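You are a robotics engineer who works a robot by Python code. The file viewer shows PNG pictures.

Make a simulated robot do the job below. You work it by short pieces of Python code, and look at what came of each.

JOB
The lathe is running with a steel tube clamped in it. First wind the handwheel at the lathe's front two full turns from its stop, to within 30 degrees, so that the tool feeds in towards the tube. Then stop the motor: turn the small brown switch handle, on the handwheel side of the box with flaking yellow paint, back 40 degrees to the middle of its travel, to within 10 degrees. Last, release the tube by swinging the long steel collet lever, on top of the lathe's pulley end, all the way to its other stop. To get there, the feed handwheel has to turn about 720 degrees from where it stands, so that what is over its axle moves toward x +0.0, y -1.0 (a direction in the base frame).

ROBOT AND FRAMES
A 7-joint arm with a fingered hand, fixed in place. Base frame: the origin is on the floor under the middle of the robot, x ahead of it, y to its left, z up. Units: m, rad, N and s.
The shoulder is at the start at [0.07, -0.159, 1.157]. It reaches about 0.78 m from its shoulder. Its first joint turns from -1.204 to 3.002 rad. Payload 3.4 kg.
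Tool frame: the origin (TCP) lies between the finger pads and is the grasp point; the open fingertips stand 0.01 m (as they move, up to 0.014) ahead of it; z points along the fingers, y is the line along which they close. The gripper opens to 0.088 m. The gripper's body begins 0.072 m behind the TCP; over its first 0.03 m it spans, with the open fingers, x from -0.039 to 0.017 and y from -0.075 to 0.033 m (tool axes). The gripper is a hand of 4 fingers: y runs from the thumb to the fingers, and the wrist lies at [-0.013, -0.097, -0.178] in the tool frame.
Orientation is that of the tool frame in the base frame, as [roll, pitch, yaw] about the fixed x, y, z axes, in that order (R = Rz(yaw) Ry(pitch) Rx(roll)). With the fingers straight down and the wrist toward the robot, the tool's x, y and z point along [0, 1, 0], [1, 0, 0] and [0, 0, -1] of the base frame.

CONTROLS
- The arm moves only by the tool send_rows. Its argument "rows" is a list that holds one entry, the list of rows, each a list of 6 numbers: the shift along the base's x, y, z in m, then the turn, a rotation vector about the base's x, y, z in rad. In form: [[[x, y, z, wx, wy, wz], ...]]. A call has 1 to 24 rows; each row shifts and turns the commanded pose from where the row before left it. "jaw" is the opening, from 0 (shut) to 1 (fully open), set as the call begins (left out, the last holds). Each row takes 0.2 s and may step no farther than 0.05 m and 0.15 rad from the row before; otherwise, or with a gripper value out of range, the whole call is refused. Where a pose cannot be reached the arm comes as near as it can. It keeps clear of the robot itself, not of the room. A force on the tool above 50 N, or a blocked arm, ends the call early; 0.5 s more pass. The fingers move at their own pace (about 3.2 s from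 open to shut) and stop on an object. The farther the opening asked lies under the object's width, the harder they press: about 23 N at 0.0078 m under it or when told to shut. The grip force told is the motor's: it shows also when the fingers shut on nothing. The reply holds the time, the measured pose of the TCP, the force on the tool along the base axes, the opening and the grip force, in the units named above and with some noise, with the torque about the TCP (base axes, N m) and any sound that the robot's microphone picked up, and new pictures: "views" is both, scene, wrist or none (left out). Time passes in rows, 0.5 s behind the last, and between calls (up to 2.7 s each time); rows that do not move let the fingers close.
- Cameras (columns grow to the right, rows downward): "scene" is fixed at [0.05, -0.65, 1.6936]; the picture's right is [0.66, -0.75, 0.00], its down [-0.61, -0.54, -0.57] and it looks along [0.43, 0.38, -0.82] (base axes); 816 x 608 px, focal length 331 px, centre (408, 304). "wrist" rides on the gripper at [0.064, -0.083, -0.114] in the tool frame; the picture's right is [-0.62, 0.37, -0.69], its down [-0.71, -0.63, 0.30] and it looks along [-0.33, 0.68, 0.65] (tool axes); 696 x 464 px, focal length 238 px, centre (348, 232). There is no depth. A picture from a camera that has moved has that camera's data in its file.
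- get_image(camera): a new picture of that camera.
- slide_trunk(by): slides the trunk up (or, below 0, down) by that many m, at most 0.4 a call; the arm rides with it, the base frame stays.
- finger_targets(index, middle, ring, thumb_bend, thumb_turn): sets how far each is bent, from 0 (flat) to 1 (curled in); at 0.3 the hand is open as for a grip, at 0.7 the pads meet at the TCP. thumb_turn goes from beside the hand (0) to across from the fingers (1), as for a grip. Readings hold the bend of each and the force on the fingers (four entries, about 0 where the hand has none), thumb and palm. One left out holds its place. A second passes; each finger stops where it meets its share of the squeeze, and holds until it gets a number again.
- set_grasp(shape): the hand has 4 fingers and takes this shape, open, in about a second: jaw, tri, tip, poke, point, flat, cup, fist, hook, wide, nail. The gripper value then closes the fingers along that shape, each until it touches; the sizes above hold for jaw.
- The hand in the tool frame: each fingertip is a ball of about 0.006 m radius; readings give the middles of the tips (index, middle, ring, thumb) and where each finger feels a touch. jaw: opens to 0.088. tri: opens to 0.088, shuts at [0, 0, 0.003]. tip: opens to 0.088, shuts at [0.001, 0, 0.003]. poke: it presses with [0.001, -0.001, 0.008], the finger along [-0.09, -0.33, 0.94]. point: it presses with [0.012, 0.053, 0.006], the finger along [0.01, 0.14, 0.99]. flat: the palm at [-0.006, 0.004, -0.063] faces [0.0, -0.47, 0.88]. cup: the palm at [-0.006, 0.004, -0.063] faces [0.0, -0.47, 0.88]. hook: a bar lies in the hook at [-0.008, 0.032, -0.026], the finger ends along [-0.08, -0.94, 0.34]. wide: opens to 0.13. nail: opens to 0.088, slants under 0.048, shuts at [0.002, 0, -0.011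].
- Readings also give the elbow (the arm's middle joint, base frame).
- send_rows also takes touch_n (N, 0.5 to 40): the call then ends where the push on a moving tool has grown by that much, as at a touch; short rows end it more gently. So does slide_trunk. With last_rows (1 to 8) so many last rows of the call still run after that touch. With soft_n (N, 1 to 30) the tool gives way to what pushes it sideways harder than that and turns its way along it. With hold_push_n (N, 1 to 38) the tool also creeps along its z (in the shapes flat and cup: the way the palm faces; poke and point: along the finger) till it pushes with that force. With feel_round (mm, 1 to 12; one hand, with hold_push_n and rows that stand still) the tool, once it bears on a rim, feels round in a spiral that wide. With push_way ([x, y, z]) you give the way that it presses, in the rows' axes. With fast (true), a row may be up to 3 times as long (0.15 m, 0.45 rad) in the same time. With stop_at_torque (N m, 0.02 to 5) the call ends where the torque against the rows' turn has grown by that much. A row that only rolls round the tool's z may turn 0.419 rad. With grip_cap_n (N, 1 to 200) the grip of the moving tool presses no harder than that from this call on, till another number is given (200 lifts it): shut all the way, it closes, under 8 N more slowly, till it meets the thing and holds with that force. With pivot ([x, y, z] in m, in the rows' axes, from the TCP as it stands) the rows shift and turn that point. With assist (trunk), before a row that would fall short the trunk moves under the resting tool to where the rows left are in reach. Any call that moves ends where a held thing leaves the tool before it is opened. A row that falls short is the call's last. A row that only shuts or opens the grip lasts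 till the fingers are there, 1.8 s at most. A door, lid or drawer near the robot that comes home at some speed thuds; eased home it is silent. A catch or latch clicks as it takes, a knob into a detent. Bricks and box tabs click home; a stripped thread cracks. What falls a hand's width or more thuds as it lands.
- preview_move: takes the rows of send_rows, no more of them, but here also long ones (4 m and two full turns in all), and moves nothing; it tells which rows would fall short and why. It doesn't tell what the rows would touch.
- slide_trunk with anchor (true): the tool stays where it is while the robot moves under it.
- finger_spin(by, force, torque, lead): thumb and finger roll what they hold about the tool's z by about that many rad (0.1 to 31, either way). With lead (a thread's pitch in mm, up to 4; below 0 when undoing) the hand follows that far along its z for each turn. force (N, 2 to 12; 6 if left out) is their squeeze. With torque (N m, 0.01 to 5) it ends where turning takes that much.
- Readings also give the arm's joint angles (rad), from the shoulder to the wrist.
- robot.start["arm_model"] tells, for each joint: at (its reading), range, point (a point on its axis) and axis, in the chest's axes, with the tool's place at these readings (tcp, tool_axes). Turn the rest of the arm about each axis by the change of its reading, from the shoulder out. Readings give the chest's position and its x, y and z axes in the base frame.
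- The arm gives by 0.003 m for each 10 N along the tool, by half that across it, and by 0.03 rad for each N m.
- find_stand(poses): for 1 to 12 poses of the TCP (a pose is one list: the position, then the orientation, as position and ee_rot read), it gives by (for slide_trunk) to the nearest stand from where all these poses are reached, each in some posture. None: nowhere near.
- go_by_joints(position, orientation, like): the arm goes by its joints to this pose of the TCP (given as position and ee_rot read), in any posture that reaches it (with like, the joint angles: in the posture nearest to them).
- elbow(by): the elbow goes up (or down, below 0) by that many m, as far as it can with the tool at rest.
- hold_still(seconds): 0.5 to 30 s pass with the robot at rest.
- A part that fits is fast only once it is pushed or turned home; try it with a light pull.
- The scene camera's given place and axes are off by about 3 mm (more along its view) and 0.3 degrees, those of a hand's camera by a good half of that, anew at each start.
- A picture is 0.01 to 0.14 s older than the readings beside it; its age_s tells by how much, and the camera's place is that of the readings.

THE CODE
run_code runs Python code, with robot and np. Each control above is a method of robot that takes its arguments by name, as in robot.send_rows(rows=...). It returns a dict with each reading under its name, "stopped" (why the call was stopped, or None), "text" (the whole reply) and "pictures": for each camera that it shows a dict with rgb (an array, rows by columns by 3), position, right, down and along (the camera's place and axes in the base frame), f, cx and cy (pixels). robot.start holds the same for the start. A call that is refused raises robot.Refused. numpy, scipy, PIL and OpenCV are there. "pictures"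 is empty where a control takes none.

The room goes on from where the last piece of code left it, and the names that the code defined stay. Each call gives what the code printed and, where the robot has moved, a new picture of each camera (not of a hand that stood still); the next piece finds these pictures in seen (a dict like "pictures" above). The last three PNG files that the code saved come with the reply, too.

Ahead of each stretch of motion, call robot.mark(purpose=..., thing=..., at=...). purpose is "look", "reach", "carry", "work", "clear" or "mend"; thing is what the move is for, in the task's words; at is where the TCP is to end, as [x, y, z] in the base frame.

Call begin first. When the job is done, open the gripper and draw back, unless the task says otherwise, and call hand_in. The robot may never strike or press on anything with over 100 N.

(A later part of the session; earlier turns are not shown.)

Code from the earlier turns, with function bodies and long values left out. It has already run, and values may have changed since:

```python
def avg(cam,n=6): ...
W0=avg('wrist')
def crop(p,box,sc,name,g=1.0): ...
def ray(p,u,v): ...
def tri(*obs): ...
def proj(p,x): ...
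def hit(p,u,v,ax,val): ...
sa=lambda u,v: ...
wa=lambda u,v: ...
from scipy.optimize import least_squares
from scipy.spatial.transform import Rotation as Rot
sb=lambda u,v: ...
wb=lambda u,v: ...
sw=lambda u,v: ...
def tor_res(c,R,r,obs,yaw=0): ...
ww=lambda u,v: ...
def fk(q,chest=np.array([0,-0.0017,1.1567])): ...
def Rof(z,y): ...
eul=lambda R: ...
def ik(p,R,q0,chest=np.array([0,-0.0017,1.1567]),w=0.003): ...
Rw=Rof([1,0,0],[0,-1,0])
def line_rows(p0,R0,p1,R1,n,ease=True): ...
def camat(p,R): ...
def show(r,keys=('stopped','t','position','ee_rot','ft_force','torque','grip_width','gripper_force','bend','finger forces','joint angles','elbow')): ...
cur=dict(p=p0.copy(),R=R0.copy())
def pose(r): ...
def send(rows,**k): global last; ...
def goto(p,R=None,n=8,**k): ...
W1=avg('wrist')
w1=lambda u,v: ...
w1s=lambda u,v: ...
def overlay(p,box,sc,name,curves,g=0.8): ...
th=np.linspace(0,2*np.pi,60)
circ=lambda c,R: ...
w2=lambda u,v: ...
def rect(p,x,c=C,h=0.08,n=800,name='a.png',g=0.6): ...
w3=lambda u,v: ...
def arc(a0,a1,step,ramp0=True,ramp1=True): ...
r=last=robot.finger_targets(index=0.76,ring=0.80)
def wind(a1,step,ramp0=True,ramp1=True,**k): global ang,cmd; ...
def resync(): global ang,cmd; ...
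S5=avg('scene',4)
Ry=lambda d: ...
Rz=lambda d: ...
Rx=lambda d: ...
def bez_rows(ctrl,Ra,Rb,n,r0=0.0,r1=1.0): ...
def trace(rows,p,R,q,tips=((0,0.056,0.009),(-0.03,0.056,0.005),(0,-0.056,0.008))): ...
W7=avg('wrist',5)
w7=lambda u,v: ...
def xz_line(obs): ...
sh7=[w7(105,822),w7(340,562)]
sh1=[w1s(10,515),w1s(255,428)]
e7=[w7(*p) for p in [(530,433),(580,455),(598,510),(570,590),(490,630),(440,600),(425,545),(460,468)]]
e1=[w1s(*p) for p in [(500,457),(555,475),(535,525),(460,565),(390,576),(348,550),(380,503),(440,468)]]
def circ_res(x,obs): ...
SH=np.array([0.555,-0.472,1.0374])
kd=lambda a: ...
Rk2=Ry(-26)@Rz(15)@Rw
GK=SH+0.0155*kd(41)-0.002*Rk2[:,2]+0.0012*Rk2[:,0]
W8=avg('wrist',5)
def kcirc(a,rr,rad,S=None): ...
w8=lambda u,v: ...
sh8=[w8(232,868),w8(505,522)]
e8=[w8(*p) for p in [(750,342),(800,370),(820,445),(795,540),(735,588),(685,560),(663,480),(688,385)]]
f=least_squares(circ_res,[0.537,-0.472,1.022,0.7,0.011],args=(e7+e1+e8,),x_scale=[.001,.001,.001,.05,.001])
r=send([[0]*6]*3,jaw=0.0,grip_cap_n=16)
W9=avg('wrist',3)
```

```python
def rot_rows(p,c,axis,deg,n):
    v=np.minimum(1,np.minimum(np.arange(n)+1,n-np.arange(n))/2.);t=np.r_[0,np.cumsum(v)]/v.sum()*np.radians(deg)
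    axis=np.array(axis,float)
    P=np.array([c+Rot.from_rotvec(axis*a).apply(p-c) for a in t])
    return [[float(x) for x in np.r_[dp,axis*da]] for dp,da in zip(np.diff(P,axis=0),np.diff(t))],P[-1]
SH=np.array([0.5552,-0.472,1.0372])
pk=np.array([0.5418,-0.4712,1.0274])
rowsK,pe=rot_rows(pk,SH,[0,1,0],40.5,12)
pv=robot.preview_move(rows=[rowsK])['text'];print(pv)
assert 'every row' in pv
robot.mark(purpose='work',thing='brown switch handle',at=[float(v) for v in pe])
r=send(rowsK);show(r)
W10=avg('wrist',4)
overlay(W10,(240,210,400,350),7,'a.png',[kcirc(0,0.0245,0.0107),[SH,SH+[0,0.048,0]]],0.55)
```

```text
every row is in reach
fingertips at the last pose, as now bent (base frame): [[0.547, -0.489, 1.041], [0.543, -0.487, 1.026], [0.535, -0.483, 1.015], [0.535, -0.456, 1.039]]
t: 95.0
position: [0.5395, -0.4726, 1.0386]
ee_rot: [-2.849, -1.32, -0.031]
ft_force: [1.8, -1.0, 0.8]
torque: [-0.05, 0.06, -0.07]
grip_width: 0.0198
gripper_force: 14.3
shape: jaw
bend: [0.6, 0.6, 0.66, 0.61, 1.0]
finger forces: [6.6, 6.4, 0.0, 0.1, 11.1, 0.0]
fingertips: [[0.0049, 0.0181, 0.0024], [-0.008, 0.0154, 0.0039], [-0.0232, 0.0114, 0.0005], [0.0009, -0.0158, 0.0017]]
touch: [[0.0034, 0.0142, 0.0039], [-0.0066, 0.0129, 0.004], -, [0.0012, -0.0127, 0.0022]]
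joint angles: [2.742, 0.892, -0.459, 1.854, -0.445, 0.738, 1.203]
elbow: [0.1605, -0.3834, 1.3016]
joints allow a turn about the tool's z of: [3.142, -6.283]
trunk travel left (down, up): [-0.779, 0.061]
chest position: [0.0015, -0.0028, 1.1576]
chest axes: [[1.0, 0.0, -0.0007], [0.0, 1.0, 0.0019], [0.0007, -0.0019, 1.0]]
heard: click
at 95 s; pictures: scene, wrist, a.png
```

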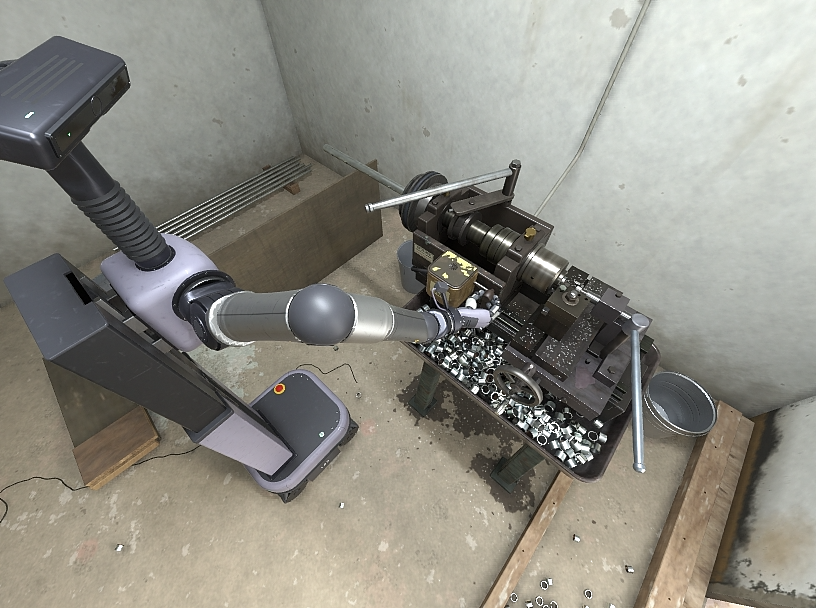

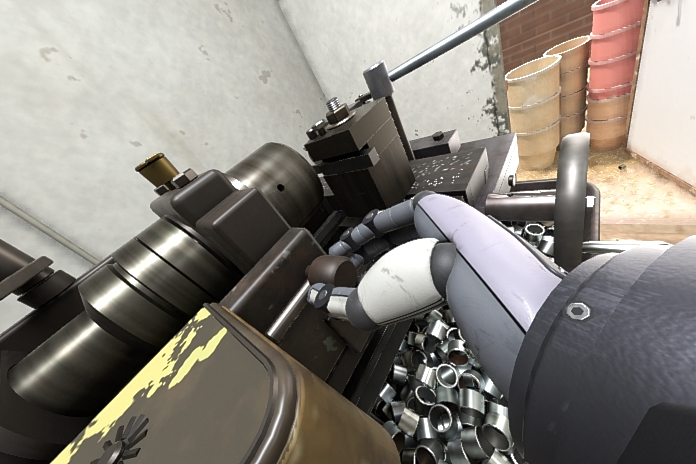

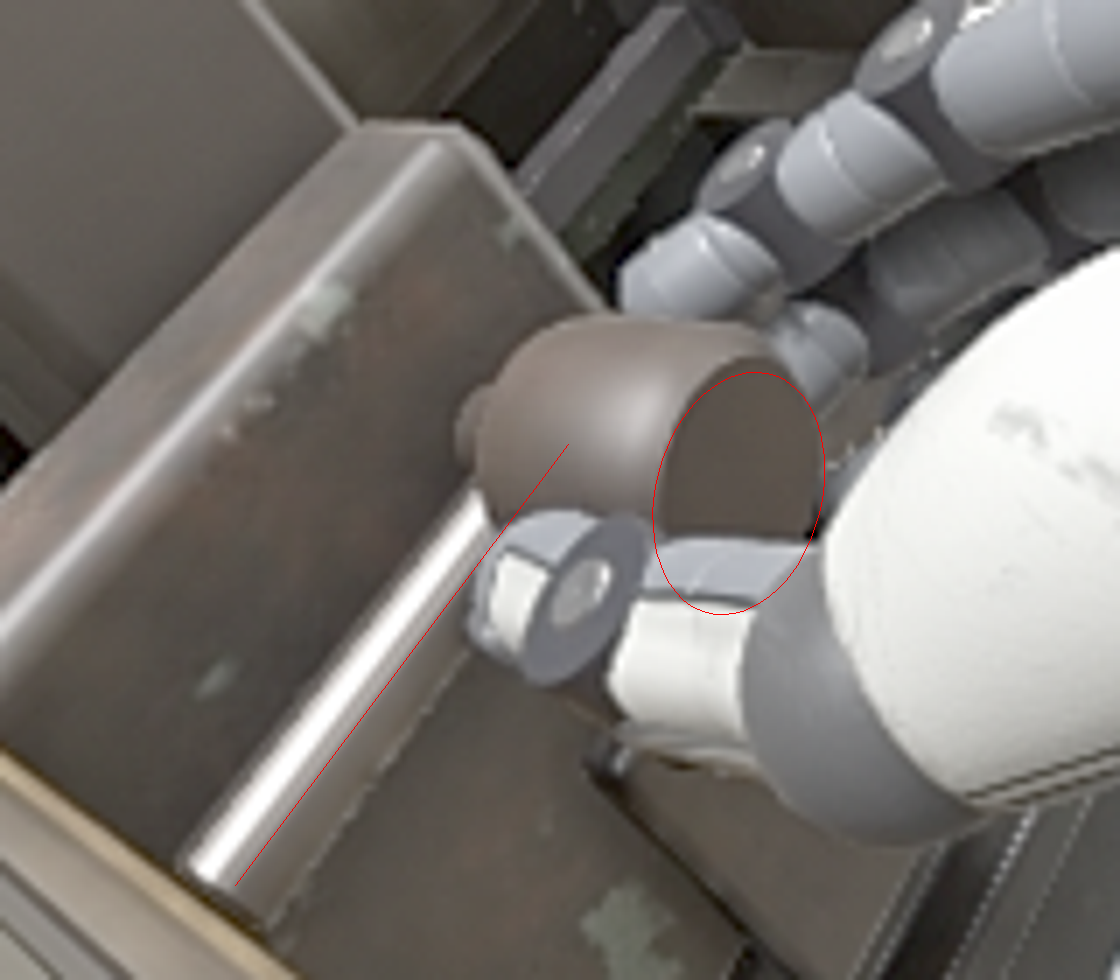

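```python
sl=lambda u,v:(S5,350+u/6,140+v/6)
wl=lambda u,v:(W0,190+u/6,80+v/6)
print('end',tri(sl(98,410),wl(68,172)),'groove',tri(sl(120,404),wl(110,178)),'post top',tri(sl(997,135),wl(1063,265)),'root',tri(sl(968,192),wl(1020,292)))
crop(W7,(0,280,160,440),5,'a.png',0.7)
crop(W10,(0,200,160,340),6,'b.png',0.6)
crop(W1,(0,150,100,260),8,'c.png',0.6)
PV=np.array([0.800,-0.339,1.195]);LE=np.array([0.452,-0.163,1.192])
u=(LE-PV);u[2]=0;u/=np.linalg.norm(u);yaw0=np.degrees(np.arctan2(-u[1],-u[0]));print(yaw0)
for pit in (50,60,70):
    RL=Rz(yaw0)@Ry(pit)@Rw
    GL=LE-0.055*u+0.004*RL[:,2]
    q=np.array(last['joint angles'])
    for d in (0,20,40,55):
        q,e=ik(PV+Rz(d)@(GL-PV),Rz(d)@RL,q);print(pit,d,q.round(2),round(e,4),fk(q)[2][3].round(2),fk(q)[2][5].round(2))
```

```text
end (array([ 0.4529, -0.1613,  1.1858]), [0.0018, 0.0018]) groove (array([ 0.4604, -0.1661,  1.1868]), [0.0017, 0.0017]) post top (array([ 0.8122, -0.3408,  1.211 ]), [0.0004, 0.0004]) root (array([ 0.8041, -0.3383,  1.1892]), [0.0021, 0.0021])
-26.82787401031451
50 0 [ 2.61  0.36  0.75  1.73  1.75  1.8  -0.04] 0.0001 [ 0.22 -0.24  1.38] [ 0.44 -0.05  1.32]
50 20 [ 2.95  0.92  0.54  2.11  1.36  1.63 -0.43] 0.0001 [ 0.13 -0.37  1.33] [ 0.36 -0.19  1.32]
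50 40 [ 2.95  1.57  0.74  1.98  1.02  1.55 -1.29] 0.0001 [ 0.09 -0.44  1.17] [ 0.33 -0.35  1.32]
50 55 [ 2.92  1.55  0.72  1.55  1.27  1.21 -1.85] 0.0001 [ 0.1  -0.44  1.18] [ 0.35 -0.47  1.32]
60 0 [ 2.56  0.38  0.8   1.61  1.82  1.87 -0.2 ] 0.0001 [ 0.23 -0.24  1.37] [ 0.46 -0.06  1.34]
60 20 [ 2.86  0.89  0.62  1.98  1.48  1.71 -0.6 ] 0.0001 [ 0.14 -0.36  1.33] [ 0.38 -0.19  1.34]
60 40 [ 2.95  1.41  0.68  1.88  1.15  1.59 -1.34] 0.0001 [ 0.1  -0.43  1.22] [ 0.36 -0.34  1.34]
60 55 [ 2.88  1.41  0.69  1.48  1.33  1.28 -1.9 ] 0.0001 [ 0.11 -0.43  1.21] [ 0.37 -0.46  1.34]
70 0 [ 2.49  0.39  0.84  1.47  1.88  1.96 -0.36] 0.0001 [ 0.25 -0.25  1.36] [ 0.48 -0.07  1.35]
70 20 [ 2.75  0.86  0.72  1.84  1.57  1.81 -0.75] 0.0 [ 0.16 -0.36  1.33] [ 0.41 -0.19  1.35]
70 40 [ 2.92  1.24  0.61  1.76  1.29  1.62 -1.41] 0.0 [ 0.12 -0.42  1.26] [ 0.38 -0.34  1.35]
70 55 [ 2.83  1.27  0.64  1.4   1.39  1.33 -1.96] 0.0001 [ 0.12 -0.42  1.25] [ 0.4  -0.45  1.35]
at 95 s; pictures: a.png, b.png, c.png
```

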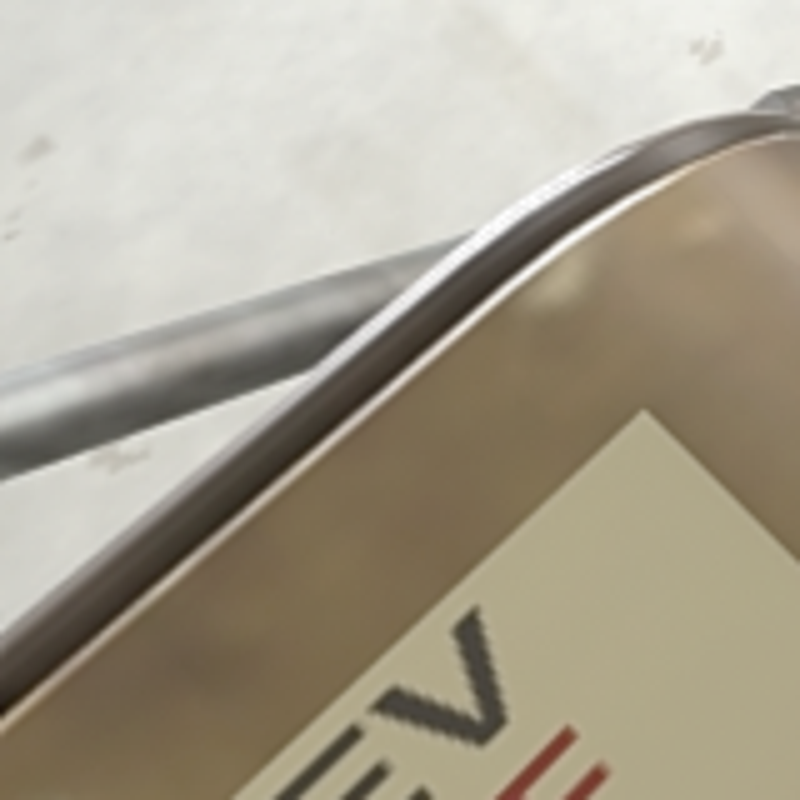

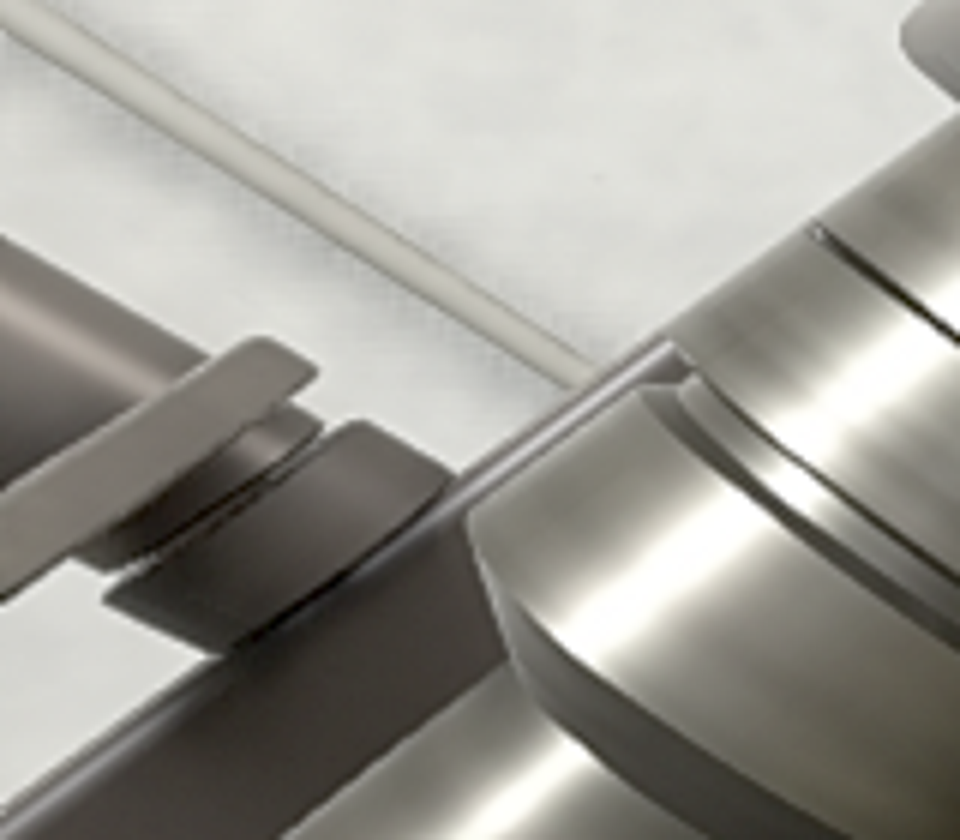

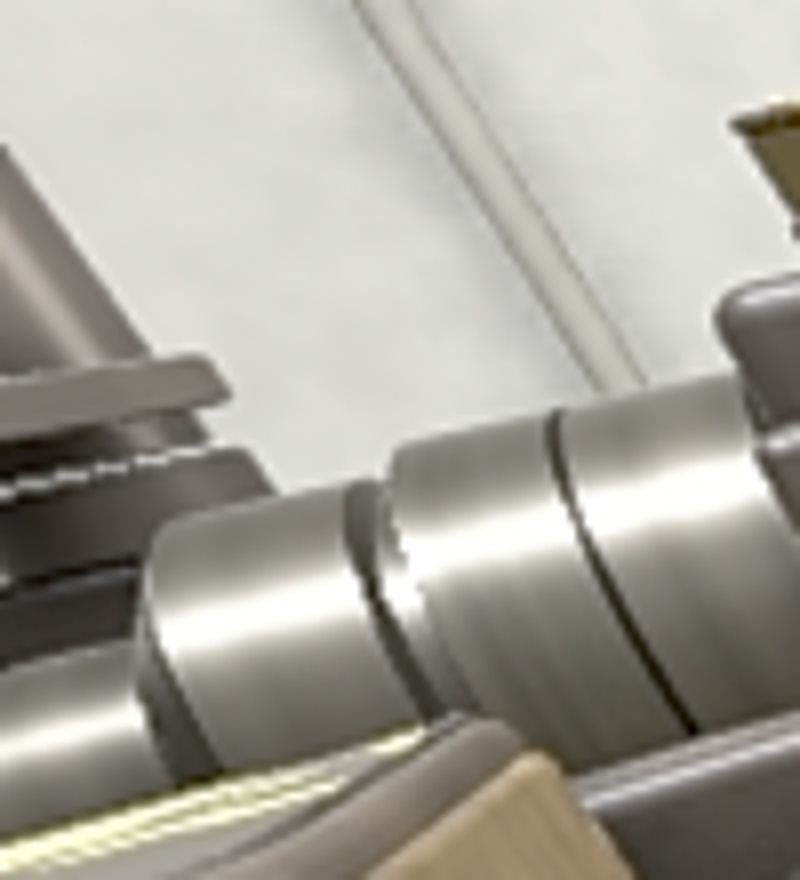

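```python
w10=lambda u,v:(W10,u/6,200+v/6)
print('post base',tri(w10(90,385),sl(950,315)),tri(w10(90,385),wl(935,380)))
RL=Rz(-17)@Ry(55)@Rw
GL=LE-0.055*u+0.004*RL[:,2]
preL=GL-0.035*RL[:,2]+[0,0,0.035]
p,R=pose(last)
back2=p-0.05*R[:,2]
rowsL=bez_rows([back2,back2+[-0.05,-0.01,0.08],[0.43,-0.38,1.31],preL],R,RL,20,r0=0.05,r1=0.95)
print(np.abs(rowsL).max(0))
q=np.array(last['joint angles']);pp=back2.copy();RR_=R.copy()
seg=np.array([PV+(LE-PV)*t for t in np.linspace(0,1,80)])
hp=np.array([(0,0.05,0.009),(-0.03,0.05,0.005),(0,-0.05,0.008),(-0.039,0.03,-0.06),(-0.039,-0.04,-0.08),(-0.013,-0.097,-0.178),(0.064,-0.083,-0.114),(-0.04,-0.07,-0.12)])
for i,r_ in enumerate(rowsL):
    pp=pp+r_[:3];RR_=Rot.from_rotvec(r_[3:]).as_matrix()@RR_;q,e=ik(pp,RR_,q)
    H=pp+hp@RR_.T
    print(i,pp.round(3),q.round(2),round(e,3),'lever dist',np.linalg.norm(H[:,None]-seg[None],axis=2).min().round(3),fk(q)[2][5].round(2))
print(robot.preview_move(rows=[[[float(v) for v in np.r_[back2-p,0,0,0]]]+rowsL])['text'])
c=camat(preL,RL);print(proj(c,LE),proj(c,GL),proj(c,PV))
A=robot.get_image(camera='wrist');B=robot.get_image(camera='scene')
```

```text
post base (array([ 0.7887, -0.3496,  1.14  ]), [0.003, 0.003]) (array([ 0.7888, -0.345 ,  1.1401]), [0.0018, 0.0018])
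[0.009  0.0234 0.0218 0.0033 0.045  0.0308]
0 [ 0.489 -0.486  1.057] [ 2.95  0.82 -0.72  1.97 -0.6   0.75  1.35] 0.0 lever dist 0.266 [ 0.29 -0.44  1.09]
1 [ 0.481 -0.486  1.072] [ 2.95  0.74 -0.75  2.   -0.62  0.76  1.44] 0.0 lever dist 0.261 [ 0.29 -0.44  1.11]
2 [ 0.472 -0.481  1.093] [ 2.95  0.58 -0.79  2.07 -0.58  0.73  1.52] 0.0 lever dist 0.251 [ 0.28 -0.43  1.14]
3 [ 0.465 -0.474  1.115] [ 2.95  0.42 -0.81  2.12 -0.56  0.67  1.62] 0.0 lever dist 0.24 [ 0.28 -0.41  1.17]
4 [ 0.46  -0.464  1.136] [ 2.95  0.26 -0.82  2.16 -0.56  0.6   1.73] 0.0 lever dist 0.227 [ 0.28 -0.4   1.2 ]
5 [ 0.455 -0.452  1.156] [ 2.95  0.11 -0.83  2.19 -0.59  0.52  1.87] 0.0 lever dist 0.214 [ 0.28 -0.38  1.23]
6 [ 0.452 -0.438  1.175] [ 2.95 -0.04 -0.83  2.21 -0.69  0.44  2.05] 0.0 lever dist 0.199 [ 0.28 -0.36  1.25]
7 [ 0.45  -0.422  1.193] [ 2.95 -0.18 -0.83  2.22 -0.87  0.35  2.33] 0.0 lever dist 0.185 [ 0.29 -0.34  1.28]
8 [ 0.449 -0.405  1.209] [ 2.95 -0.31 -0.83  2.21 -1.2   0.29  2.73] 0.0 lever dist 0.17 [ 0.29 -0.32  1.3 ]
9 [ 0.449 -0.386  1.224] [ 2.95 -0.38 -0.81  2.21 -1.41  0.26  2.98] 0.012 lever dist 0.155 [ 0.3  -0.3   1.31]
10 [ 0.45  -0.365  1.236] [ 2.95 -0.38 -0.76  2.19 -1.39  0.19  2.98] 0.038 lever dist 0.139 [ 0.31 -0.29  1.31]
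11 [ 0.452 -0.344  1.247] [ 2.95 -0.38 -0.68  2.18 -1.36  0.1   2.98] 0.062 lever dist 0.124 [ 0.33 -0.27  1.3 ]
12 [ 0.455 -0.321  1.255] [ 2.95 -0.38 -0.62  1.88  0.08 -0.48  1.56] 0.054 lever dist 0.109 [ 0.37 -0.25  1.37]
13 [ 0.458 -0.298  1.26 ] [ 2.95 -0.38 -0.53  1.78 -0.12 -0.66  1.78] 0.06 lever dist 0.094 [ 0.4  -0.22  1.39]
14 [ 0.462 -0.275  1.263] [ 2.95 -0.38 -0.42  1.69 -0.24 -0.83  1.93] 0.06 lever dist 0.081 [ 0.42 -0.18  1.4 ]
15 [ 0.467 -0.251  1.264] [ 2.95 -0.38 -0.32  1.62 -0.33 -0.97  2.04] 0.056 lever dist 0.07 [ 0.43 -0.14  1.4 ]
16 [ 0.472 -0.228  1.262] [ 2.95 -0.38 -0.22  1.57 -0.39 -1.1   2.13] 0.048 lever dist 0.064 [ 0.44 -0.11  1.4 ]
17 [ 0.478 -0.205  1.258] [ 2.95 -0.38 -0.13  1.54 -0.43 -1.2   2.2 ] 0.037 lever dist 0.064 [ 0.44 -0.08  1.4 ]
18 [ 0.482 -0.19   1.254] [ 2.95 -0.38 -0.07  1.53 -0.45 -1.23  2.25] 0.033 lever dist 0.068 [ 0.44 -0.06  1.39]
19 [ 0.484 -0.183  1.252] [ 2.95 -0.38 -0.05  1.53 -0.46 -1.25  2.28] 0.031 lever dist 0.068 [ 0.44 -0.05  1.39]
would fall short: row 11, 12, 13, 14, 15, 16, 17, 18, 19, 20, 21 (row 11: the arm would meet the robot's body; short by 0.017 m and 0.035 rad; another posture of the arm reaches the last pose; with assist the robot looks for a place from which the rows are in reach)
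fingertips at the last pose, as now bent (base frame): [[0.483, -0.201, 1.252], [0.473, -0.196, 1.244], [0.461, -0.188, 1.239], [0.489, -0.168, 1.251]]
[359.2543 346.4724] [301.2908 306.2355] [ 73.2268 134.4698]
at 97 s; pictures: scene, wrist
```

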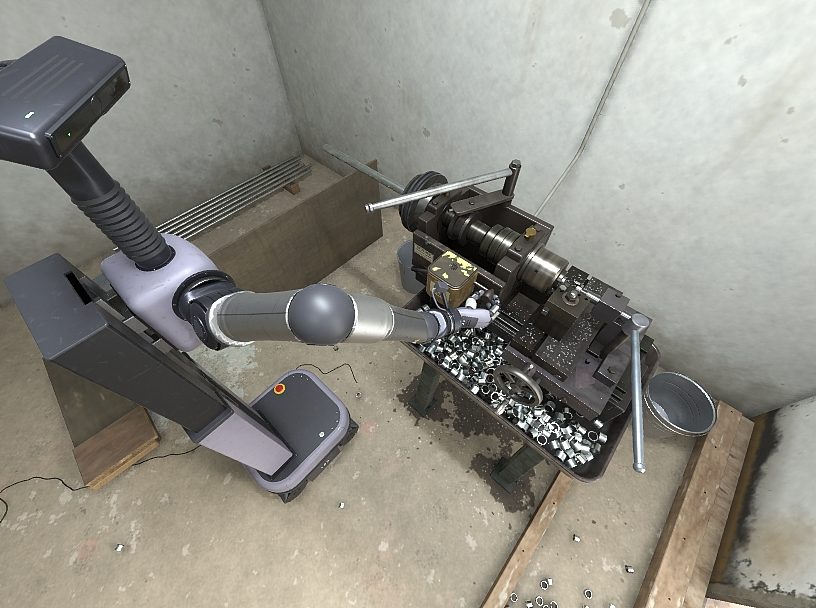

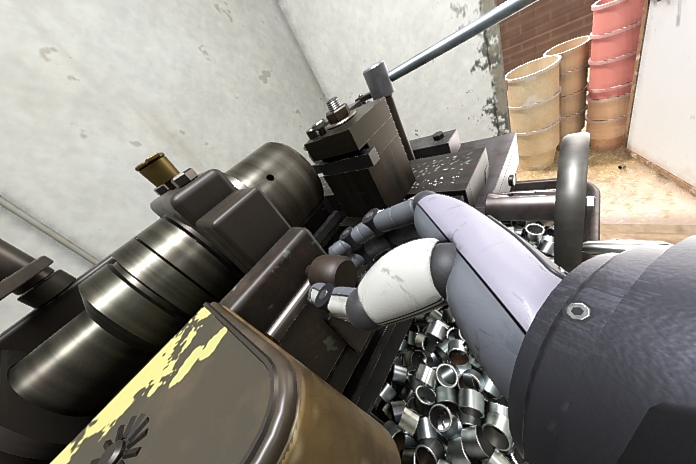

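```python
PV=np.array([0.794,-0.341,1.195])
def tryit(RL,ctrl_mid,r0=0.05,r1=0.95,n=22,swing=45,verbose=False):
    GL=LE-0.055*u+0.004*RL[:,2]
    preL=GL-0.03*RL[:,2]+[0,0,0.035]
    rows=bez_rows([back2,*ctrl_mid,preL],R,RL,n,r0=r0,r1=r1)
    rr=np.array(rows);m=[rr[i:i+2].sum(0) for i in range(0,len(rr),2)]
    sw_,_=rot_rows(GL,PV,[0,0,1],swing,8)
    allr=[np.r_[back2-p,0,0,0]]+m+[np.r_[GL-preL,0,0,0]]+sw_
    print(np.linalg.norm(rr[:,3:],axis=1).max().round(3),robot.preview_move(rows=[[[float(v) for v in x] for x in allr]])['text'].split('\n')[0])
    if verbose:
        q=np.array(last['joint angles']);pp=p.copy();RR_=R.copy()
        for i,r_ in enumerate(allr):
            pp=pp+r_[:3];RR_=Rot.from_rotvec(r_[3:]).as_matrix()@RR_;q,e=ik(pp,RR_,q)
            H=pp+hp@RR_.T
            print(i,pp.round(3),q.round(2),round(e,3),'lever',np.linalg.norm(H[:,None]-seg[None],axis=2).min().round(3),'el',fk(q)[2][3].round(2),'wr',fk(q)[2][5].round(2),'cam',H[6].round(2))
mid=[back2+[-0.05,-0.01,0.08],[0.43,-0.38,1.31]]
for yw,ro,pi in ((-27,0,0),(-27,15,0),(-35,15,20)):
    RO=Rz(yw)@Ry(-pi)@Rx(ro)@Rof([0,0,-1],[0,1,0])
    print('overhand',yw,ro,pi,RO[:,2].round(2));tryit(RO,mid,verbose=(ro==15))
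print('thumb left, early turn');tryit(Rz(-17)@Ry(55)@Rw,mid,r0=0.0,r1=0.4)
```

```text
overhand -27 0 0 [ 0.  0. -1.]
0.146 would fall short: row 19, 20, 21 (row 19: joint 5, 6 at its end (1 is at the shoulder); short by 0.009 m and 0.035 rad; no clear posture reaches the last pose from here; it does with the tool turned by [-0.244, -0.471, 0.0] rad about the base axes; with assist the robot looks for a place from which the rows are in reach)
overhand -27 15 0 [ 0.12  0.23 -0.97]
0.137 would fall short: row 19, 20, 21 (row 19: joint 5, 6 at its end (1 is at the shoulder); short by 0.031 m and 0.105 rad; no clear posture reaches the last pose from here; with assist the robot looks for a place from which the rows are in reach)
0 [ 0.493 -0.486  1.05 ] [ 2.93  0.85 -0.69  1.95 -0.59  0.76  1.32] 0.0 lever 0.267 el [ 0.13 -0.38  1.32] wr [ 0.3  -0.44  1.09] cam [ 0.38 -0.44  1.15]
1 [ 0.483 -0.486  1.069] [ 2.95  0.75 -0.75  2.   -0.62  0.77  1.42] 0.0 lever 0.262 el [ 0.13 -0.36  1.34] wr [ 0.29 -0.44  1.11] cam [ 0.37 -0.44  1.16]
2 [ 0.468 -0.477  1.107] [ 2.95  0.63 -0.88  1.97 -0.99  0.89  1.63] 0.0 lever 0.255 el [ 0.13 -0.34  1.36] wr [ 0.27 -0.46  1.14] cam [ 0.34 -0.43  1.19]
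3 [ 0.458 -0.46   1.145] [ 2.95  0.53 -0.95  1.92 -1.24  1.03  1.71] 0.0 lever 0.244 el [ 0.13 -0.32  1.38] wr [ 0.26 -0.48  1.17] cam [ 0.33 -0.43  1.22]
4 [ 0.453 -0.436  1.179] [ 2.95  0.46 -0.98  1.85 -1.43  1.16  1.73] 0.0 lever 0.231 el [ 0.13 -0.3   1.39] wr [ 0.26 -0.49  1.21] cam [ 0.31 -0.42  1.25]
5 [ 0.451 -0.406  1.209] [ 2.95  0.39 -0.97  1.78 -1.59  1.28  1.71] 0.0 lever 0.209 el [ 0.13 -0.29  1.4 ] wr [ 0.27 -0.5   1.25] cam [ 0.31 -0.41  1.27]
6 [ 0.453 -0.372  1.234] [ 2.94  0.33 -0.92  1.7  -1.71  1.37  1.68] 0.0 lever 0.174 el [ 0.14 -0.27  1.41] wr [ 0.3  -0.49  1.29] cam [ 0.31 -0.39  1.3 ]
7 [ 0.459 -0.334  1.252] [ 2.92  0.26 -0.85  1.62 -1.81  1.45  1.63] 0.0 lever 0.14 el [ 0.15 -0.25  1.41] wr [ 0.33 -0.47  1.33] cam [ 0.32 -0.37  1.32]
8 [ 0.467 -0.294  1.261] [ 2.88  0.18 -0.77  1.54 -1.9   1.52  1.56] 0.0 lever 0.109 el [ 0.16 -0.23  1.41] wr [ 0.36 -0.44  1.36] cam [ 0.34 -0.34  1.33]
9 [ 0.478 -0.253  1.263] [ 2.83  0.11 -0.69  1.45 -1.97  1.57  1.49] 0.0 lever 0.084 el [ 0.18 -0.21  1.41] wr [ 0.4  -0.39  1.39] cam [ 0.36 -0.31  1.34]
10 [ 0.491 -0.213  1.257] [ 2.77  0.02 -0.61  1.36 -2.04  1.61  1.4 ] 0.0 lever 0.073 el [ 0.19 -0.18  1.41] wr [ 0.44 -0.34  1.4 ] cam [ 0.38 -0.28  1.35]
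11 [ 0.498 -0.194  1.252] [ 2.76 -0.02 -0.58  1.39 -2.02  1.57  1.41] 0.0 lever 0.066 el [ 0.2  -0.17  1.41] wr [ 0.45 -0.32  1.4 ] cam [ 0.39 -0.26  1.34]
12 [ 0.502 -0.187  1.188] [ 2.72 -0.03 -0.55  1.56 -1.98  1.46  1.24] 0.0 lever 0.051 el [ 0.21 -0.17  1.4 ] wr [ 0.45 -0.32  1.33] cam [ 0.39 -0.26  1.28]
13 [ 0.493 -0.204  1.188] [ 2.71  0.02 -0.57  1.52 -2.03  1.52  1.2 ] 0.0 lever 0.033 el [ 0.21 -0.18  1.4 ] wr [ 0.45 -0.34  1.33] cam [ 0.39 -0.28  1.28]
14 [ 0.48  -0.238  1.188] [ 2.67  0.12 -0.6   1.42 -2.12  1.64  1.13] 0.0 lever 0.004 el [ 0.22 -0.21  1.39] wr [ 0.45 -0.38  1.33] cam [ 0.39 -0.32  1.28]
15 [ 0.47  -0.274  1.188] [ 2.61  0.22 -0.61  1.26 -2.21  1.77  1.08] 0.0 lever 0.035 el [ 0.23 -0.24  1.38] wr [ 0.46 -0.41  1.33] cam [ 0.39 -0.37  1.28]
16 [ 0.465 -0.311  1.188] [ 2.52  0.33 -0.61  1.05 -2.27  1.93  1.03] 0.0 lever 0.069 el [ 0.24 -0.27  1.35] wr [ 0.47 -0.45  1.33] cam [ 0.39 -0.41  1.28]
17 [ 0.463 -0.348  1.188] [ 2.46  0.67 -0.05  0.74 -2.77  1.99  1.22] 0.001 lever 0.102 el [ 0.23 -0.33  1.31] wr [ 0.48 -0.49  1.33] cam [ 0.4  -0.46  1.28]
18 [ 0.466 -0.385  1.188] [ 2.48  0.7  -0.07  0.77 -2.84  1.99  1.1 ] 0.036 lever 0.133 el [ 0.22 -0.34  1.31] wr [ 0.47 -0.5   1.33] cam [ 0.42 -0.5   1.28]
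19 [ 0.473 -0.421  1.188] [ 2.48  0.68 -0.17  0.78 -2.84  1.99  0.94] 0.073 lever 0.164 el [ 0.22 -0.34  1.31] wr [ 0.46 -0.51  1.32] cam [ 0.44 -0.54  1.28]
20 [ 0.478 -0.439  1.188] [ 2.47  0.67 -0.21  0.78 -2.84  1.99  0.85] 0.091 lever 0.178 el [ 0.23 -0.34  1.31] wr [ 0.46 -0.51  1.32] cam [ 0.45 -0.56  1.28]
overhand -35 15 20 [ 0.42  0.02 -0.91]
0.14 would fall short: row 20, 21 (row 20: joint 6 at its end (1 is at the shoulder); short by 0.018 m and 0.052 rad; no clear posture reaches the last pose from here; it does with the tool turned by [-0.244, -0.401, -0.209] rad about the base axes; with assist the robot looks for a place from which the rows are in reach)
0 [ 0.493 -0.486  1.05 ] [ 2.93  0.85 -0.69  1.95 -0.59  0.76  1.32] 0.0 lever 0.267 el [ 0.13 -0.38  1.32] wr [ 0.3  -0.44  1.09] cam [ 0.38 -0.44  1.15]
1 [ 0.483 -0.486  1.069] [ 2.95  0.75 -0.75  2.   -0.62  0.77  1.43] 0.0 lever 0.262 el [ 0.13 -0.36  1.34] wr [ 0.29 -0.44  1.11] cam [ 0.37 -0.44  1.16]
2 [ 0.467 -0.477  1.108] [ 2.95  0.61 -0.87  2.   -0.91  0.88  1.54] 0.0 lever 0.255 el [ 0.13 -0.34  1.37] wr [ 0.27 -0.46  1.14] cam [ 0.35 -0.43  1.19]
3 [ 0.458 -0.459  1.145] [ 2.95  0.48 -0.94  1.99 -1.11  1.01  1.57] 0.0 lever 0.243 el [ 0.13 -0.31  1.39] wr [ 0.26 -0.47  1.17] cam [ 0.33 -0.41  1.22]
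4 [ 0.452 -0.435  1.18 ] [ 2.95  0.37 -0.99  1.96 -1.28  1.12  1.55] 0.0 lever 0.23 el [ 0.13 -0.28  1.4 ] wr [ 0.25 -0.47  1.21] cam [ 0.32 -0.4   1.24]
5 [ 0.45  -0.405  1.21 ] [ 2.95  0.26 -1.    1.93 -1.4   1.21  1.5 ] 0.0 lever 0.212 el [ 0.14 -0.25  1.41] wr [ 0.26 -0.46  1.25] cam [ 0.31 -0.38  1.27]
6 [ 0.451 -0.37   1.234] [ 2.95  0.15 -0.98  1.9  -1.51  1.29  1.43] 0.0 lever 0.177 el [ 0.14 -0.22  1.42] wr [ 0.27 -0.45  1.29] cam [ 0.31 -0.36  1.29]
7 [ 0.456 -0.331  1.251] [ 2.95  0.05 -0.94  1.86 -1.61  1.34  1.35] 0.0 lever 0.143 el [ 0.14 -0.2   1.43] wr [ 0.29 -0.43  1.33] cam [ 0.31 -0.33  1.3 ]
8 [ 0.463 -0.29   1.261] [ 2.94 -0.05 -0.88  1.82 -1.69  1.37  1.26] 0.0 lever 0.111 el [ 0.14 -0.17  1.43] wr [ 0.32 -0.39  1.36] cam [ 0.32 -0.3   1.31]
9 [ 0.473 -0.249  1.262] [ 2.93 -0.16 -0.81  1.79 -1.75  1.39  1.16] 0.0 lever 0.084 el [ 0.15 -0.14  1.43] wr [ 0.34 -0.35  1.38] cam [ 0.33 -0.28  1.32]
10 [ 0.484 -0.208  1.256] [ 2.9  -0.27 -0.74  1.74 -1.81  1.4   1.06] 0.0 lever 0.072 el [ 0.16 -0.1   1.42] wr [ 0.37 -0.3   1.4 ] cam [ 0.35 -0.25  1.32]
11 [ 0.49  -0.188  1.251] [ 2.9  -0.31 -0.71  1.77 -1.77  1.37  1.07] 0.0 lever 0.065 el [ 0.16 -0.09  1.42] wr [ 0.38 -0.28  1.39] cam [ 0.35 -0.23  1.31]
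12 [ 0.503 -0.188  1.188] [ 2.82 -0.29 -0.66  1.88 -1.68  1.28  0.9 ] 0.0 lever 0.048 el [ 0.18 -0.09  1.41] wr [ 0.39 -0.28  1.33] cam [ 0.37 -0.23  1.25]
13 [ 0.495 -0.204  1.188] [ 2.81 -0.23 -0.69  1.85 -1.74  1.33  0.85] 0.0 lever 0.033 el [ 0.18 -0.11  1.41] wr [ 0.39 -0.3   1.33] cam [ 0.36 -0.25  1.25]
14 [ 0.481 -0.239  1.188] [ 2.79 -0.1  -0.74  1.76 -1.85  1.45  0.77] 0.0 lever 0.004 el [ 0.19 -0.15  1.41] wr [ 0.39 -0.35  1.33] cam [ 0.35 -0.3   1.25]
15 [ 0.472 -0.274  1.188] [ 2.74  0.03 -0.78  1.63 -1.96  1.56  0.7 ] 0.0 lever 0.04 el [ 0.2  -0.19  1.41] wr [ 0.39 -0.39  1.33] cam [ 0.35 -0.35  1.25]
16 [ 0.466 -0.311  1.188] [ 2.69  0.16 -0.81  1.46 -2.05  1.69  0.66] 0.0 lever 0.072 el [ 0.21 -0.22  1.39] wr [ 0.4  -0.44  1.33] cam [ 0.35 -0.4   1.25]
17 [ 0.465 -0.348  1.188] [ 2.6   0.31 -0.8   1.22 -2.11  1.83  0.64] 0.0 lever 0.105 el [ 0.22 -0.26  1.37] wr [ 0.41 -0.48  1.33] cam [ 0.36 -0.45  1.25]
18 [ 0.468 -0.385  1.188] [ 2.47  0.48 -0.74  0.89 -2.16  1.99  0.67] 0.0 lever 0.136 el [ 0.24 -0.3   1.33] wr [ 0.43 -0.52  1.33] cam [ 0.38 -0.49  1.25]
19 [ 0.475 -0.421  1.188] [ 2.41  0.83  0.05  0.57 -2.84  1.99  0.89] 0.017 lever 0.165 el [ 0.22 -0.36  1.28] wr [ 0.44 -0.55  1.33] cam [ 0.4  -0.54  1.25]
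20 [ 0.48  -0.439  1.188] [ 2.42  0.83  0.02  0.58 -2.84  1.99  0.83] 0.038 lever 0.179 el [ 0.22 -0.36  1.28] wr [ 0.44 -0.56  1.32] cam [ 0.41 -0.56  1.25]
thumb left, early turn
0.111 would fall short: row 7, 8, 9, 10, 11, 12, 13, 14, 15, 16, 17, 18 (row 7: the arm would meet the robot's body; short by 0.032 m and 0.0 rad; another posture of the arm reaches the last pose; with assist the robot looks for a place from which the rows are in reach)
at 97 s; pictures: scene, wrist
```

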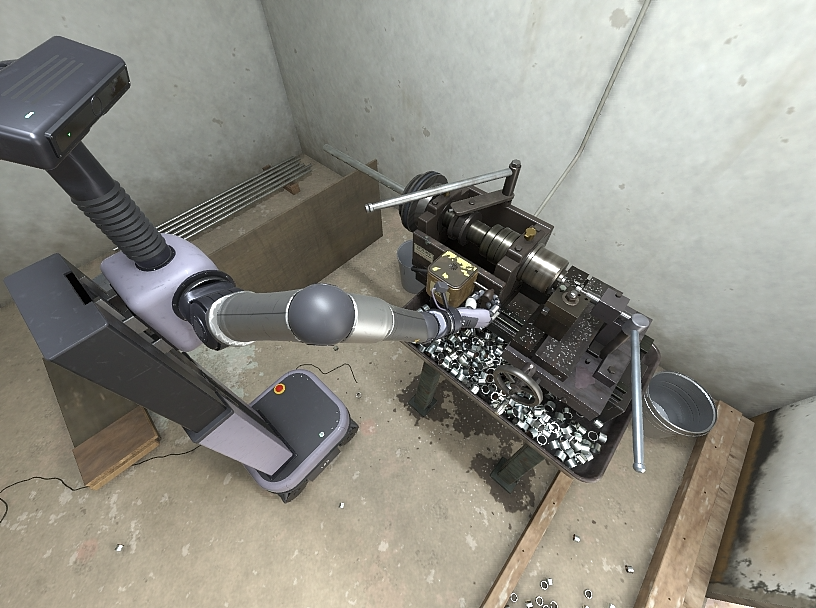

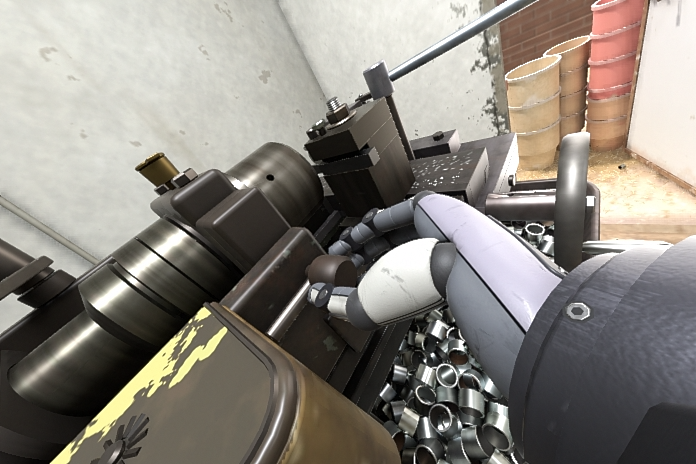

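```python
RL=Rz(-25)@Ry(-20)@Rof([0,0,-1],[0,1,0])
GL=LE-0.05*u+0.008*RL[:,2]
preL=GL+[-0.005,0,0.058]
rowsL=bez_rows([back2,back2+[-0.05,-0.01,0.08],[0.43,-0.33,1.32],preL],R,RL,23,r0=0.03,r1=0.97)
print(np.linalg.norm(np.array(rowsL)[:,3:],axis=1).max())
rr=np.array(rowsL);m=[rr[i:i+2].sum(0) for i in range(0,len(rr),2)]
sw_,_=rot_rows(GL,PV,[0,0,1],56,9);sw_=np.array(sw_);sw_[:,3:]*=0.6
allr=[np.r_[back2-p,0,0,0]]+m+[np.r_[GL-preL,0,0,0]]+list(sw_)
print(robot.preview_move(rows=[[[float(v) for v in x] for x in allr]])['text'])
q=np.array(last['joint angles']);pp=p.copy();RR_=R.copy()
for i,r_ in enumerate(allr):
    pp=pp+r_[:3];RR_=Rot.from_rotvec(r_[3:]).as_matrix()@RR_;q,e=ik(pp,RR_,q)
    H=pp+hp@RR_.T
    print(i,pp.round(3),q.round(2),round(e,3),'lever',np.linalg.norm(H[:,None]-seg[None],axis=2).min().round(3),'wr',fk(q)[2][5].round(2),'cam',H[6].round(2))
c=camat(preL,RL);print(proj(c,LE),proj(c,GL),proj(c,(PV+GL)/2),proj(c,PV))
```

```text
0.13871124734192325
would fall short: row 22, 23 (row 22: joint 6 at its end (1 is at the shoulder); short by 0.029 m and 0.052 rad; no clear posture reaches the last pose from here; it does with the tool turned by [-0.279, -0.419, -0.122] rad about the base axes; with assist the robot looks for a place from which the rows are in reach)
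fingertips at the last pose, as now bent (base frame): [[0.493, -0.482, 1.179], [0.506, -0.482, 1.183], [0.519, -0.485, 1.192], [0.501, -0.515, 1.182]]
0 [ 0.493 -0.486  1.05 ] [ 2.93  0.85 -0.69  1.95 -0.59  0.76  1.32] 0.0 lever 0.267 wr [ 0.3  -0.44  1.09] cam [ 0.38 -0.44  1.15]
1 [ 0.483 -0.485  1.068] [ 2.95  0.77 -0.76  1.98 -0.68  0.77  1.41] 0.0 lever 0.263 wr [ 0.29 -0.44  1.1 ] cam [ 0.37 -0.44  1.16]
2 [ 0.469 -0.474  1.104] [ 2.95  0.62 -0.87  1.98 -0.97  0.87  1.54] 0.0 lever 0.255 wr [ 0.27 -0.46  1.14] cam [ 0.35 -0.43  1.19]
3 [ 0.46  -0.455  1.138] [ 2.95  0.5  -0.94  1.96 -1.19  0.98  1.58] 0.0 lever 0.244 wr [ 0.26 -0.47  1.17] cam [ 0.33 -0.41  1.21]
4 [ 0.454 -0.431  1.169] [ 2.95  0.38 -0.97  1.93 -1.36  1.08  1.57] 0.0 lever 0.23 wr [ 0.26 -0.47  1.21] cam [ 0.32 -0.4   1.24]
5 [ 0.451 -0.403  1.198] [ 2.95  0.28 -0.98  1.9  -1.51  1.17  1.54] 0.0 lever 0.205 wr [ 0.27 -0.47  1.26] cam [ 0.31 -0.38  1.26]
6 [ 0.451 -0.371  1.223] [ 2.95  0.17 -0.96  1.85 -1.63  1.25  1.49] 0.0 lever 0.171 wr [ 0.28 -0.45  1.3 ] cam [ 0.31 -0.36  1.29]
7 [ 0.453 -0.336  1.242] [ 2.95  0.07 -0.92  1.8  -1.74  1.31  1.44] 0.0 lever 0.138 wr [ 0.3  -0.43  1.34] cam [ 0.31 -0.34  1.31]
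8 [ 0.459 -0.299  1.256] [ 2.94 -0.03 -0.87  1.75 -1.83  1.35  1.37] 0.0 lever 0.108 wr [ 0.33 -0.4   1.37] cam [ 0.32 -0.31  1.32]
9 [ 0.468 -0.26   1.261] [ 2.92 -0.13 -0.8   1.69 -1.91  1.38  1.29] 0.0 lever 0.081 wr [ 0.35 -0.35  1.4 ] cam [ 0.33 -0.28  1.33]
10 [ 0.48  -0.222  1.256] [ 2.89 -0.23 -0.73  1.64 -1.97  1.39  1.2 ] 0.0 lever 0.063 wr [ 0.38 -0.3   1.42] cam [ 0.35 -0.25  1.34]
11 [ 0.492 -0.192  1.245] [ 2.86 -0.31 -0.67  1.62 -2.01  1.38  1.14] 0.0 lever 0.061 wr [ 0.41 -0.26  1.42] cam [ 0.37 -0.23  1.33]
12 [ 0.494 -0.187  1.242] [ 2.86 -0.32 -0.66  1.62 -2.    1.37  1.14] 0.0 lever 0.063 wr [ 0.41 -0.25  1.41] cam [ 0.37 -0.22  1.33]
13 [ 0.499 -0.187  1.184] [ 2.81 -0.33 -0.62  1.76 -1.92  1.25  1.  ] 0.0 lever 0.051 wr [ 0.41 -0.25  1.36] cam [ 0.37 -0.22  1.27]
14 [ 0.49  -0.205  1.184] [ 2.82 -0.28 -0.64  1.76 -1.96  1.29  0.94] 0.0 lever 0.032 wr [ 0.41 -0.28  1.36] cam [ 0.37 -0.24  1.27]
15 [ 0.476 -0.243  1.184] [ 2.81 -0.17 -0.7   1.72 -2.04  1.35  0.83] 0.0 lever 0.007 wr [ 0.4  -0.32  1.36] cam [ 0.36 -0.29  1.27]
16 [ 0.466 -0.283  1.184] [ 2.79 -0.05 -0.75  1.64 -2.13  1.43  0.75] 0.0 lever 0.045 wr [ 0.39 -0.36  1.36] cam [ 0.35 -0.34  1.27]
17 [ 0.462 -0.323  1.184] [ 2.74  0.08 -0.79  1.51 -2.2   1.52  0.69] 0.0 lever 0.082 wr [ 0.4  -0.41  1.36] cam [ 0.35 -0.39  1.27]
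18 [ 0.462 -0.364  1.184] [ 2.68  0.21 -0.81  1.32 -2.26  1.62  0.65] 0.0 lever 0.117 wr [ 0.4  -0.45  1.36] cam [ 0.35 -0.44  1.27]
19 [ 0.467 -0.404  1.184] [ 2.58  0.36 -0.8   1.05 -2.3   1.75  0.64] 0.0 lever 0.15 wr [ 0.41 -0.5   1.36] cam [ 0.37 -0.48  1.27]
20 [ 0.477 -0.443  1.184] [ 2.38  0.56 -0.74  0.61 -2.28  1.94  0.7 ] 0.0 lever 0.18 wr [ 0.43 -0.54  1.36] cam [ 0.38 -0.53  1.27]
21 [ 0.492 -0.481  1.184] [ 2.26  0.78 -0.06  0.28 -2.84  1.99  0.81] 0.027 lever 0.208 wr [ 0.43 -0.56  1.35] cam [ 0.4  -0.57  1.27]
22 [ 0.501 -0.499  1.184] [ 2.24  0.79 -0.06  0.26 -2.84  1.99  0.76] 0.046 lever 0.22 wr [ 0.43 -0.57  1.34] cam [ 0.42 -0.6   1.27]
[245.8354 219.3045] [276.9446 275.156 ] [351.3903 381.1179] [391.419  438.0925]
at 97 s; pictures: scene, wrist
```

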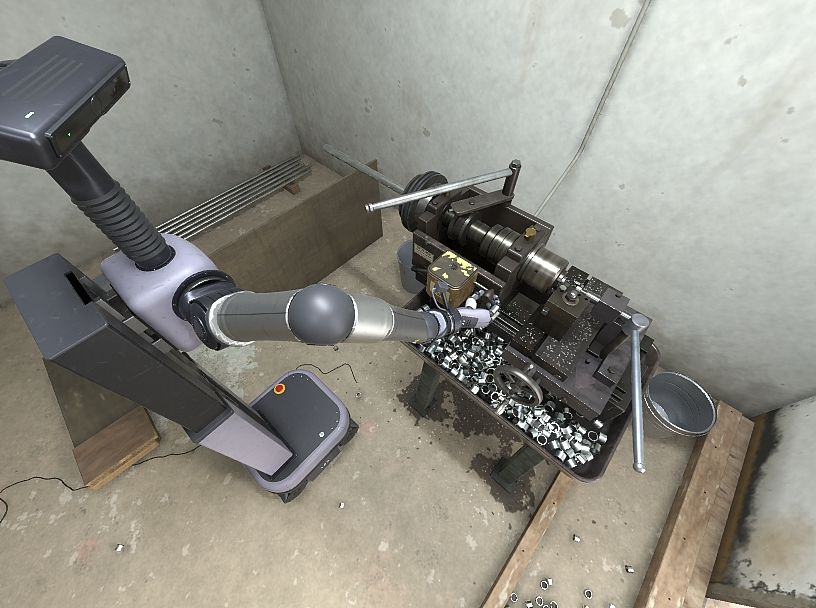

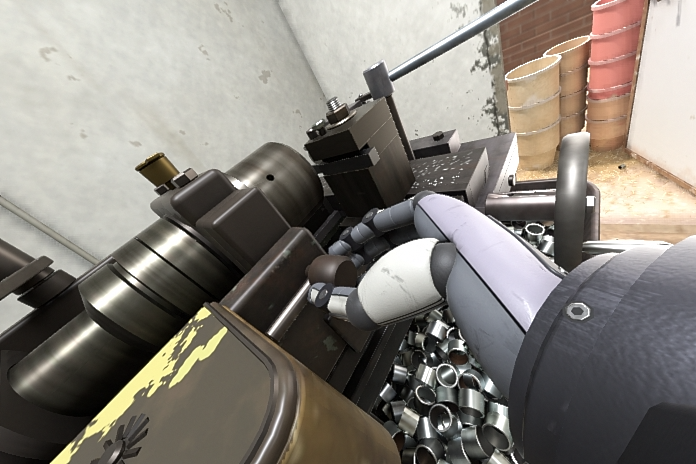

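```python
cur['p'],cur['R']=pose(last)
robot.mark(purpose='clear',thing='brown switch handle',at=[float(v) for v in back2])
r=send([[0]*6],jaw=0.5,grip_cap_n=200)
print(r['bend'],r['finger forces'],r['grip_width'],r.get('heard'))
assert r['grip_width']>0.036
r=goto(back2,n=4);print(r['stopped'],r.get('heard'))
W11=avg('wrist',3)
overlay(W11,(220,220,380,350),7,'a.png',[kcirc(0,0.0245,0.0107),[SH,SH+[0,0.048,0]]],0.55)
robot.mark(purpose='reach',thing='collet lever',at=[float(v) for v in GL])
r=send(rowsL,jaw=0.65);show(r)
W12=avg('wrist',4)
overlay(W12,(180,160,460,464),4,'b.png',[[LE,PV],GL],0.7)
```

```text
[0.5, 0.5, 0.5, 0.5, 1.0] [0.1, 0.0, 0.0, 0.1, 0.1, 0.0] 0.0436 None
None None
t: 105.5
position: [0.4919, -0.186, 1.2421]
ee_rot: [-3.138, 0.352, 2.708]
ft_force: [-0.4, 0.0, -0.4]
torque: [0.0, -0.02, 0.05]
grip_width: 0.0569
gripper_force: 0.1
shape: jaw
bend: [0.44, 0.44, 0.44, 0.45, 0.99]
finger forces: [0.1, 0.0, 0.0, 0.0, 0.0, 0.1]
fingertips: [[0.0051, 0.0354, 0.0043], [-0.0095, 0.035, 0.0027], [-0.0236, 0.0355, -0.0004], [-0.0001, -0.0349, 0.0029]]
joint angles: [2.871, -0.33, -0.658, 1.632, -2.004, 1.365, 1.138]
elbow: [0.1652, -0.0853, 1.4127]
joints allow a turn about the tool's z of: [0.0, -1.745]
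trunk travel left (down, up): [-0.779, 0.061]
chest position: [0.0005, -0.0006, 1.156]
chest axes: [[1.0, 0.0, -0.0004], [0.0, 1.0, 0.0008], [0.0004, -0.0008, 1.0]]
at 105 s; pictures: scene, wrist, a.png, b.png
```

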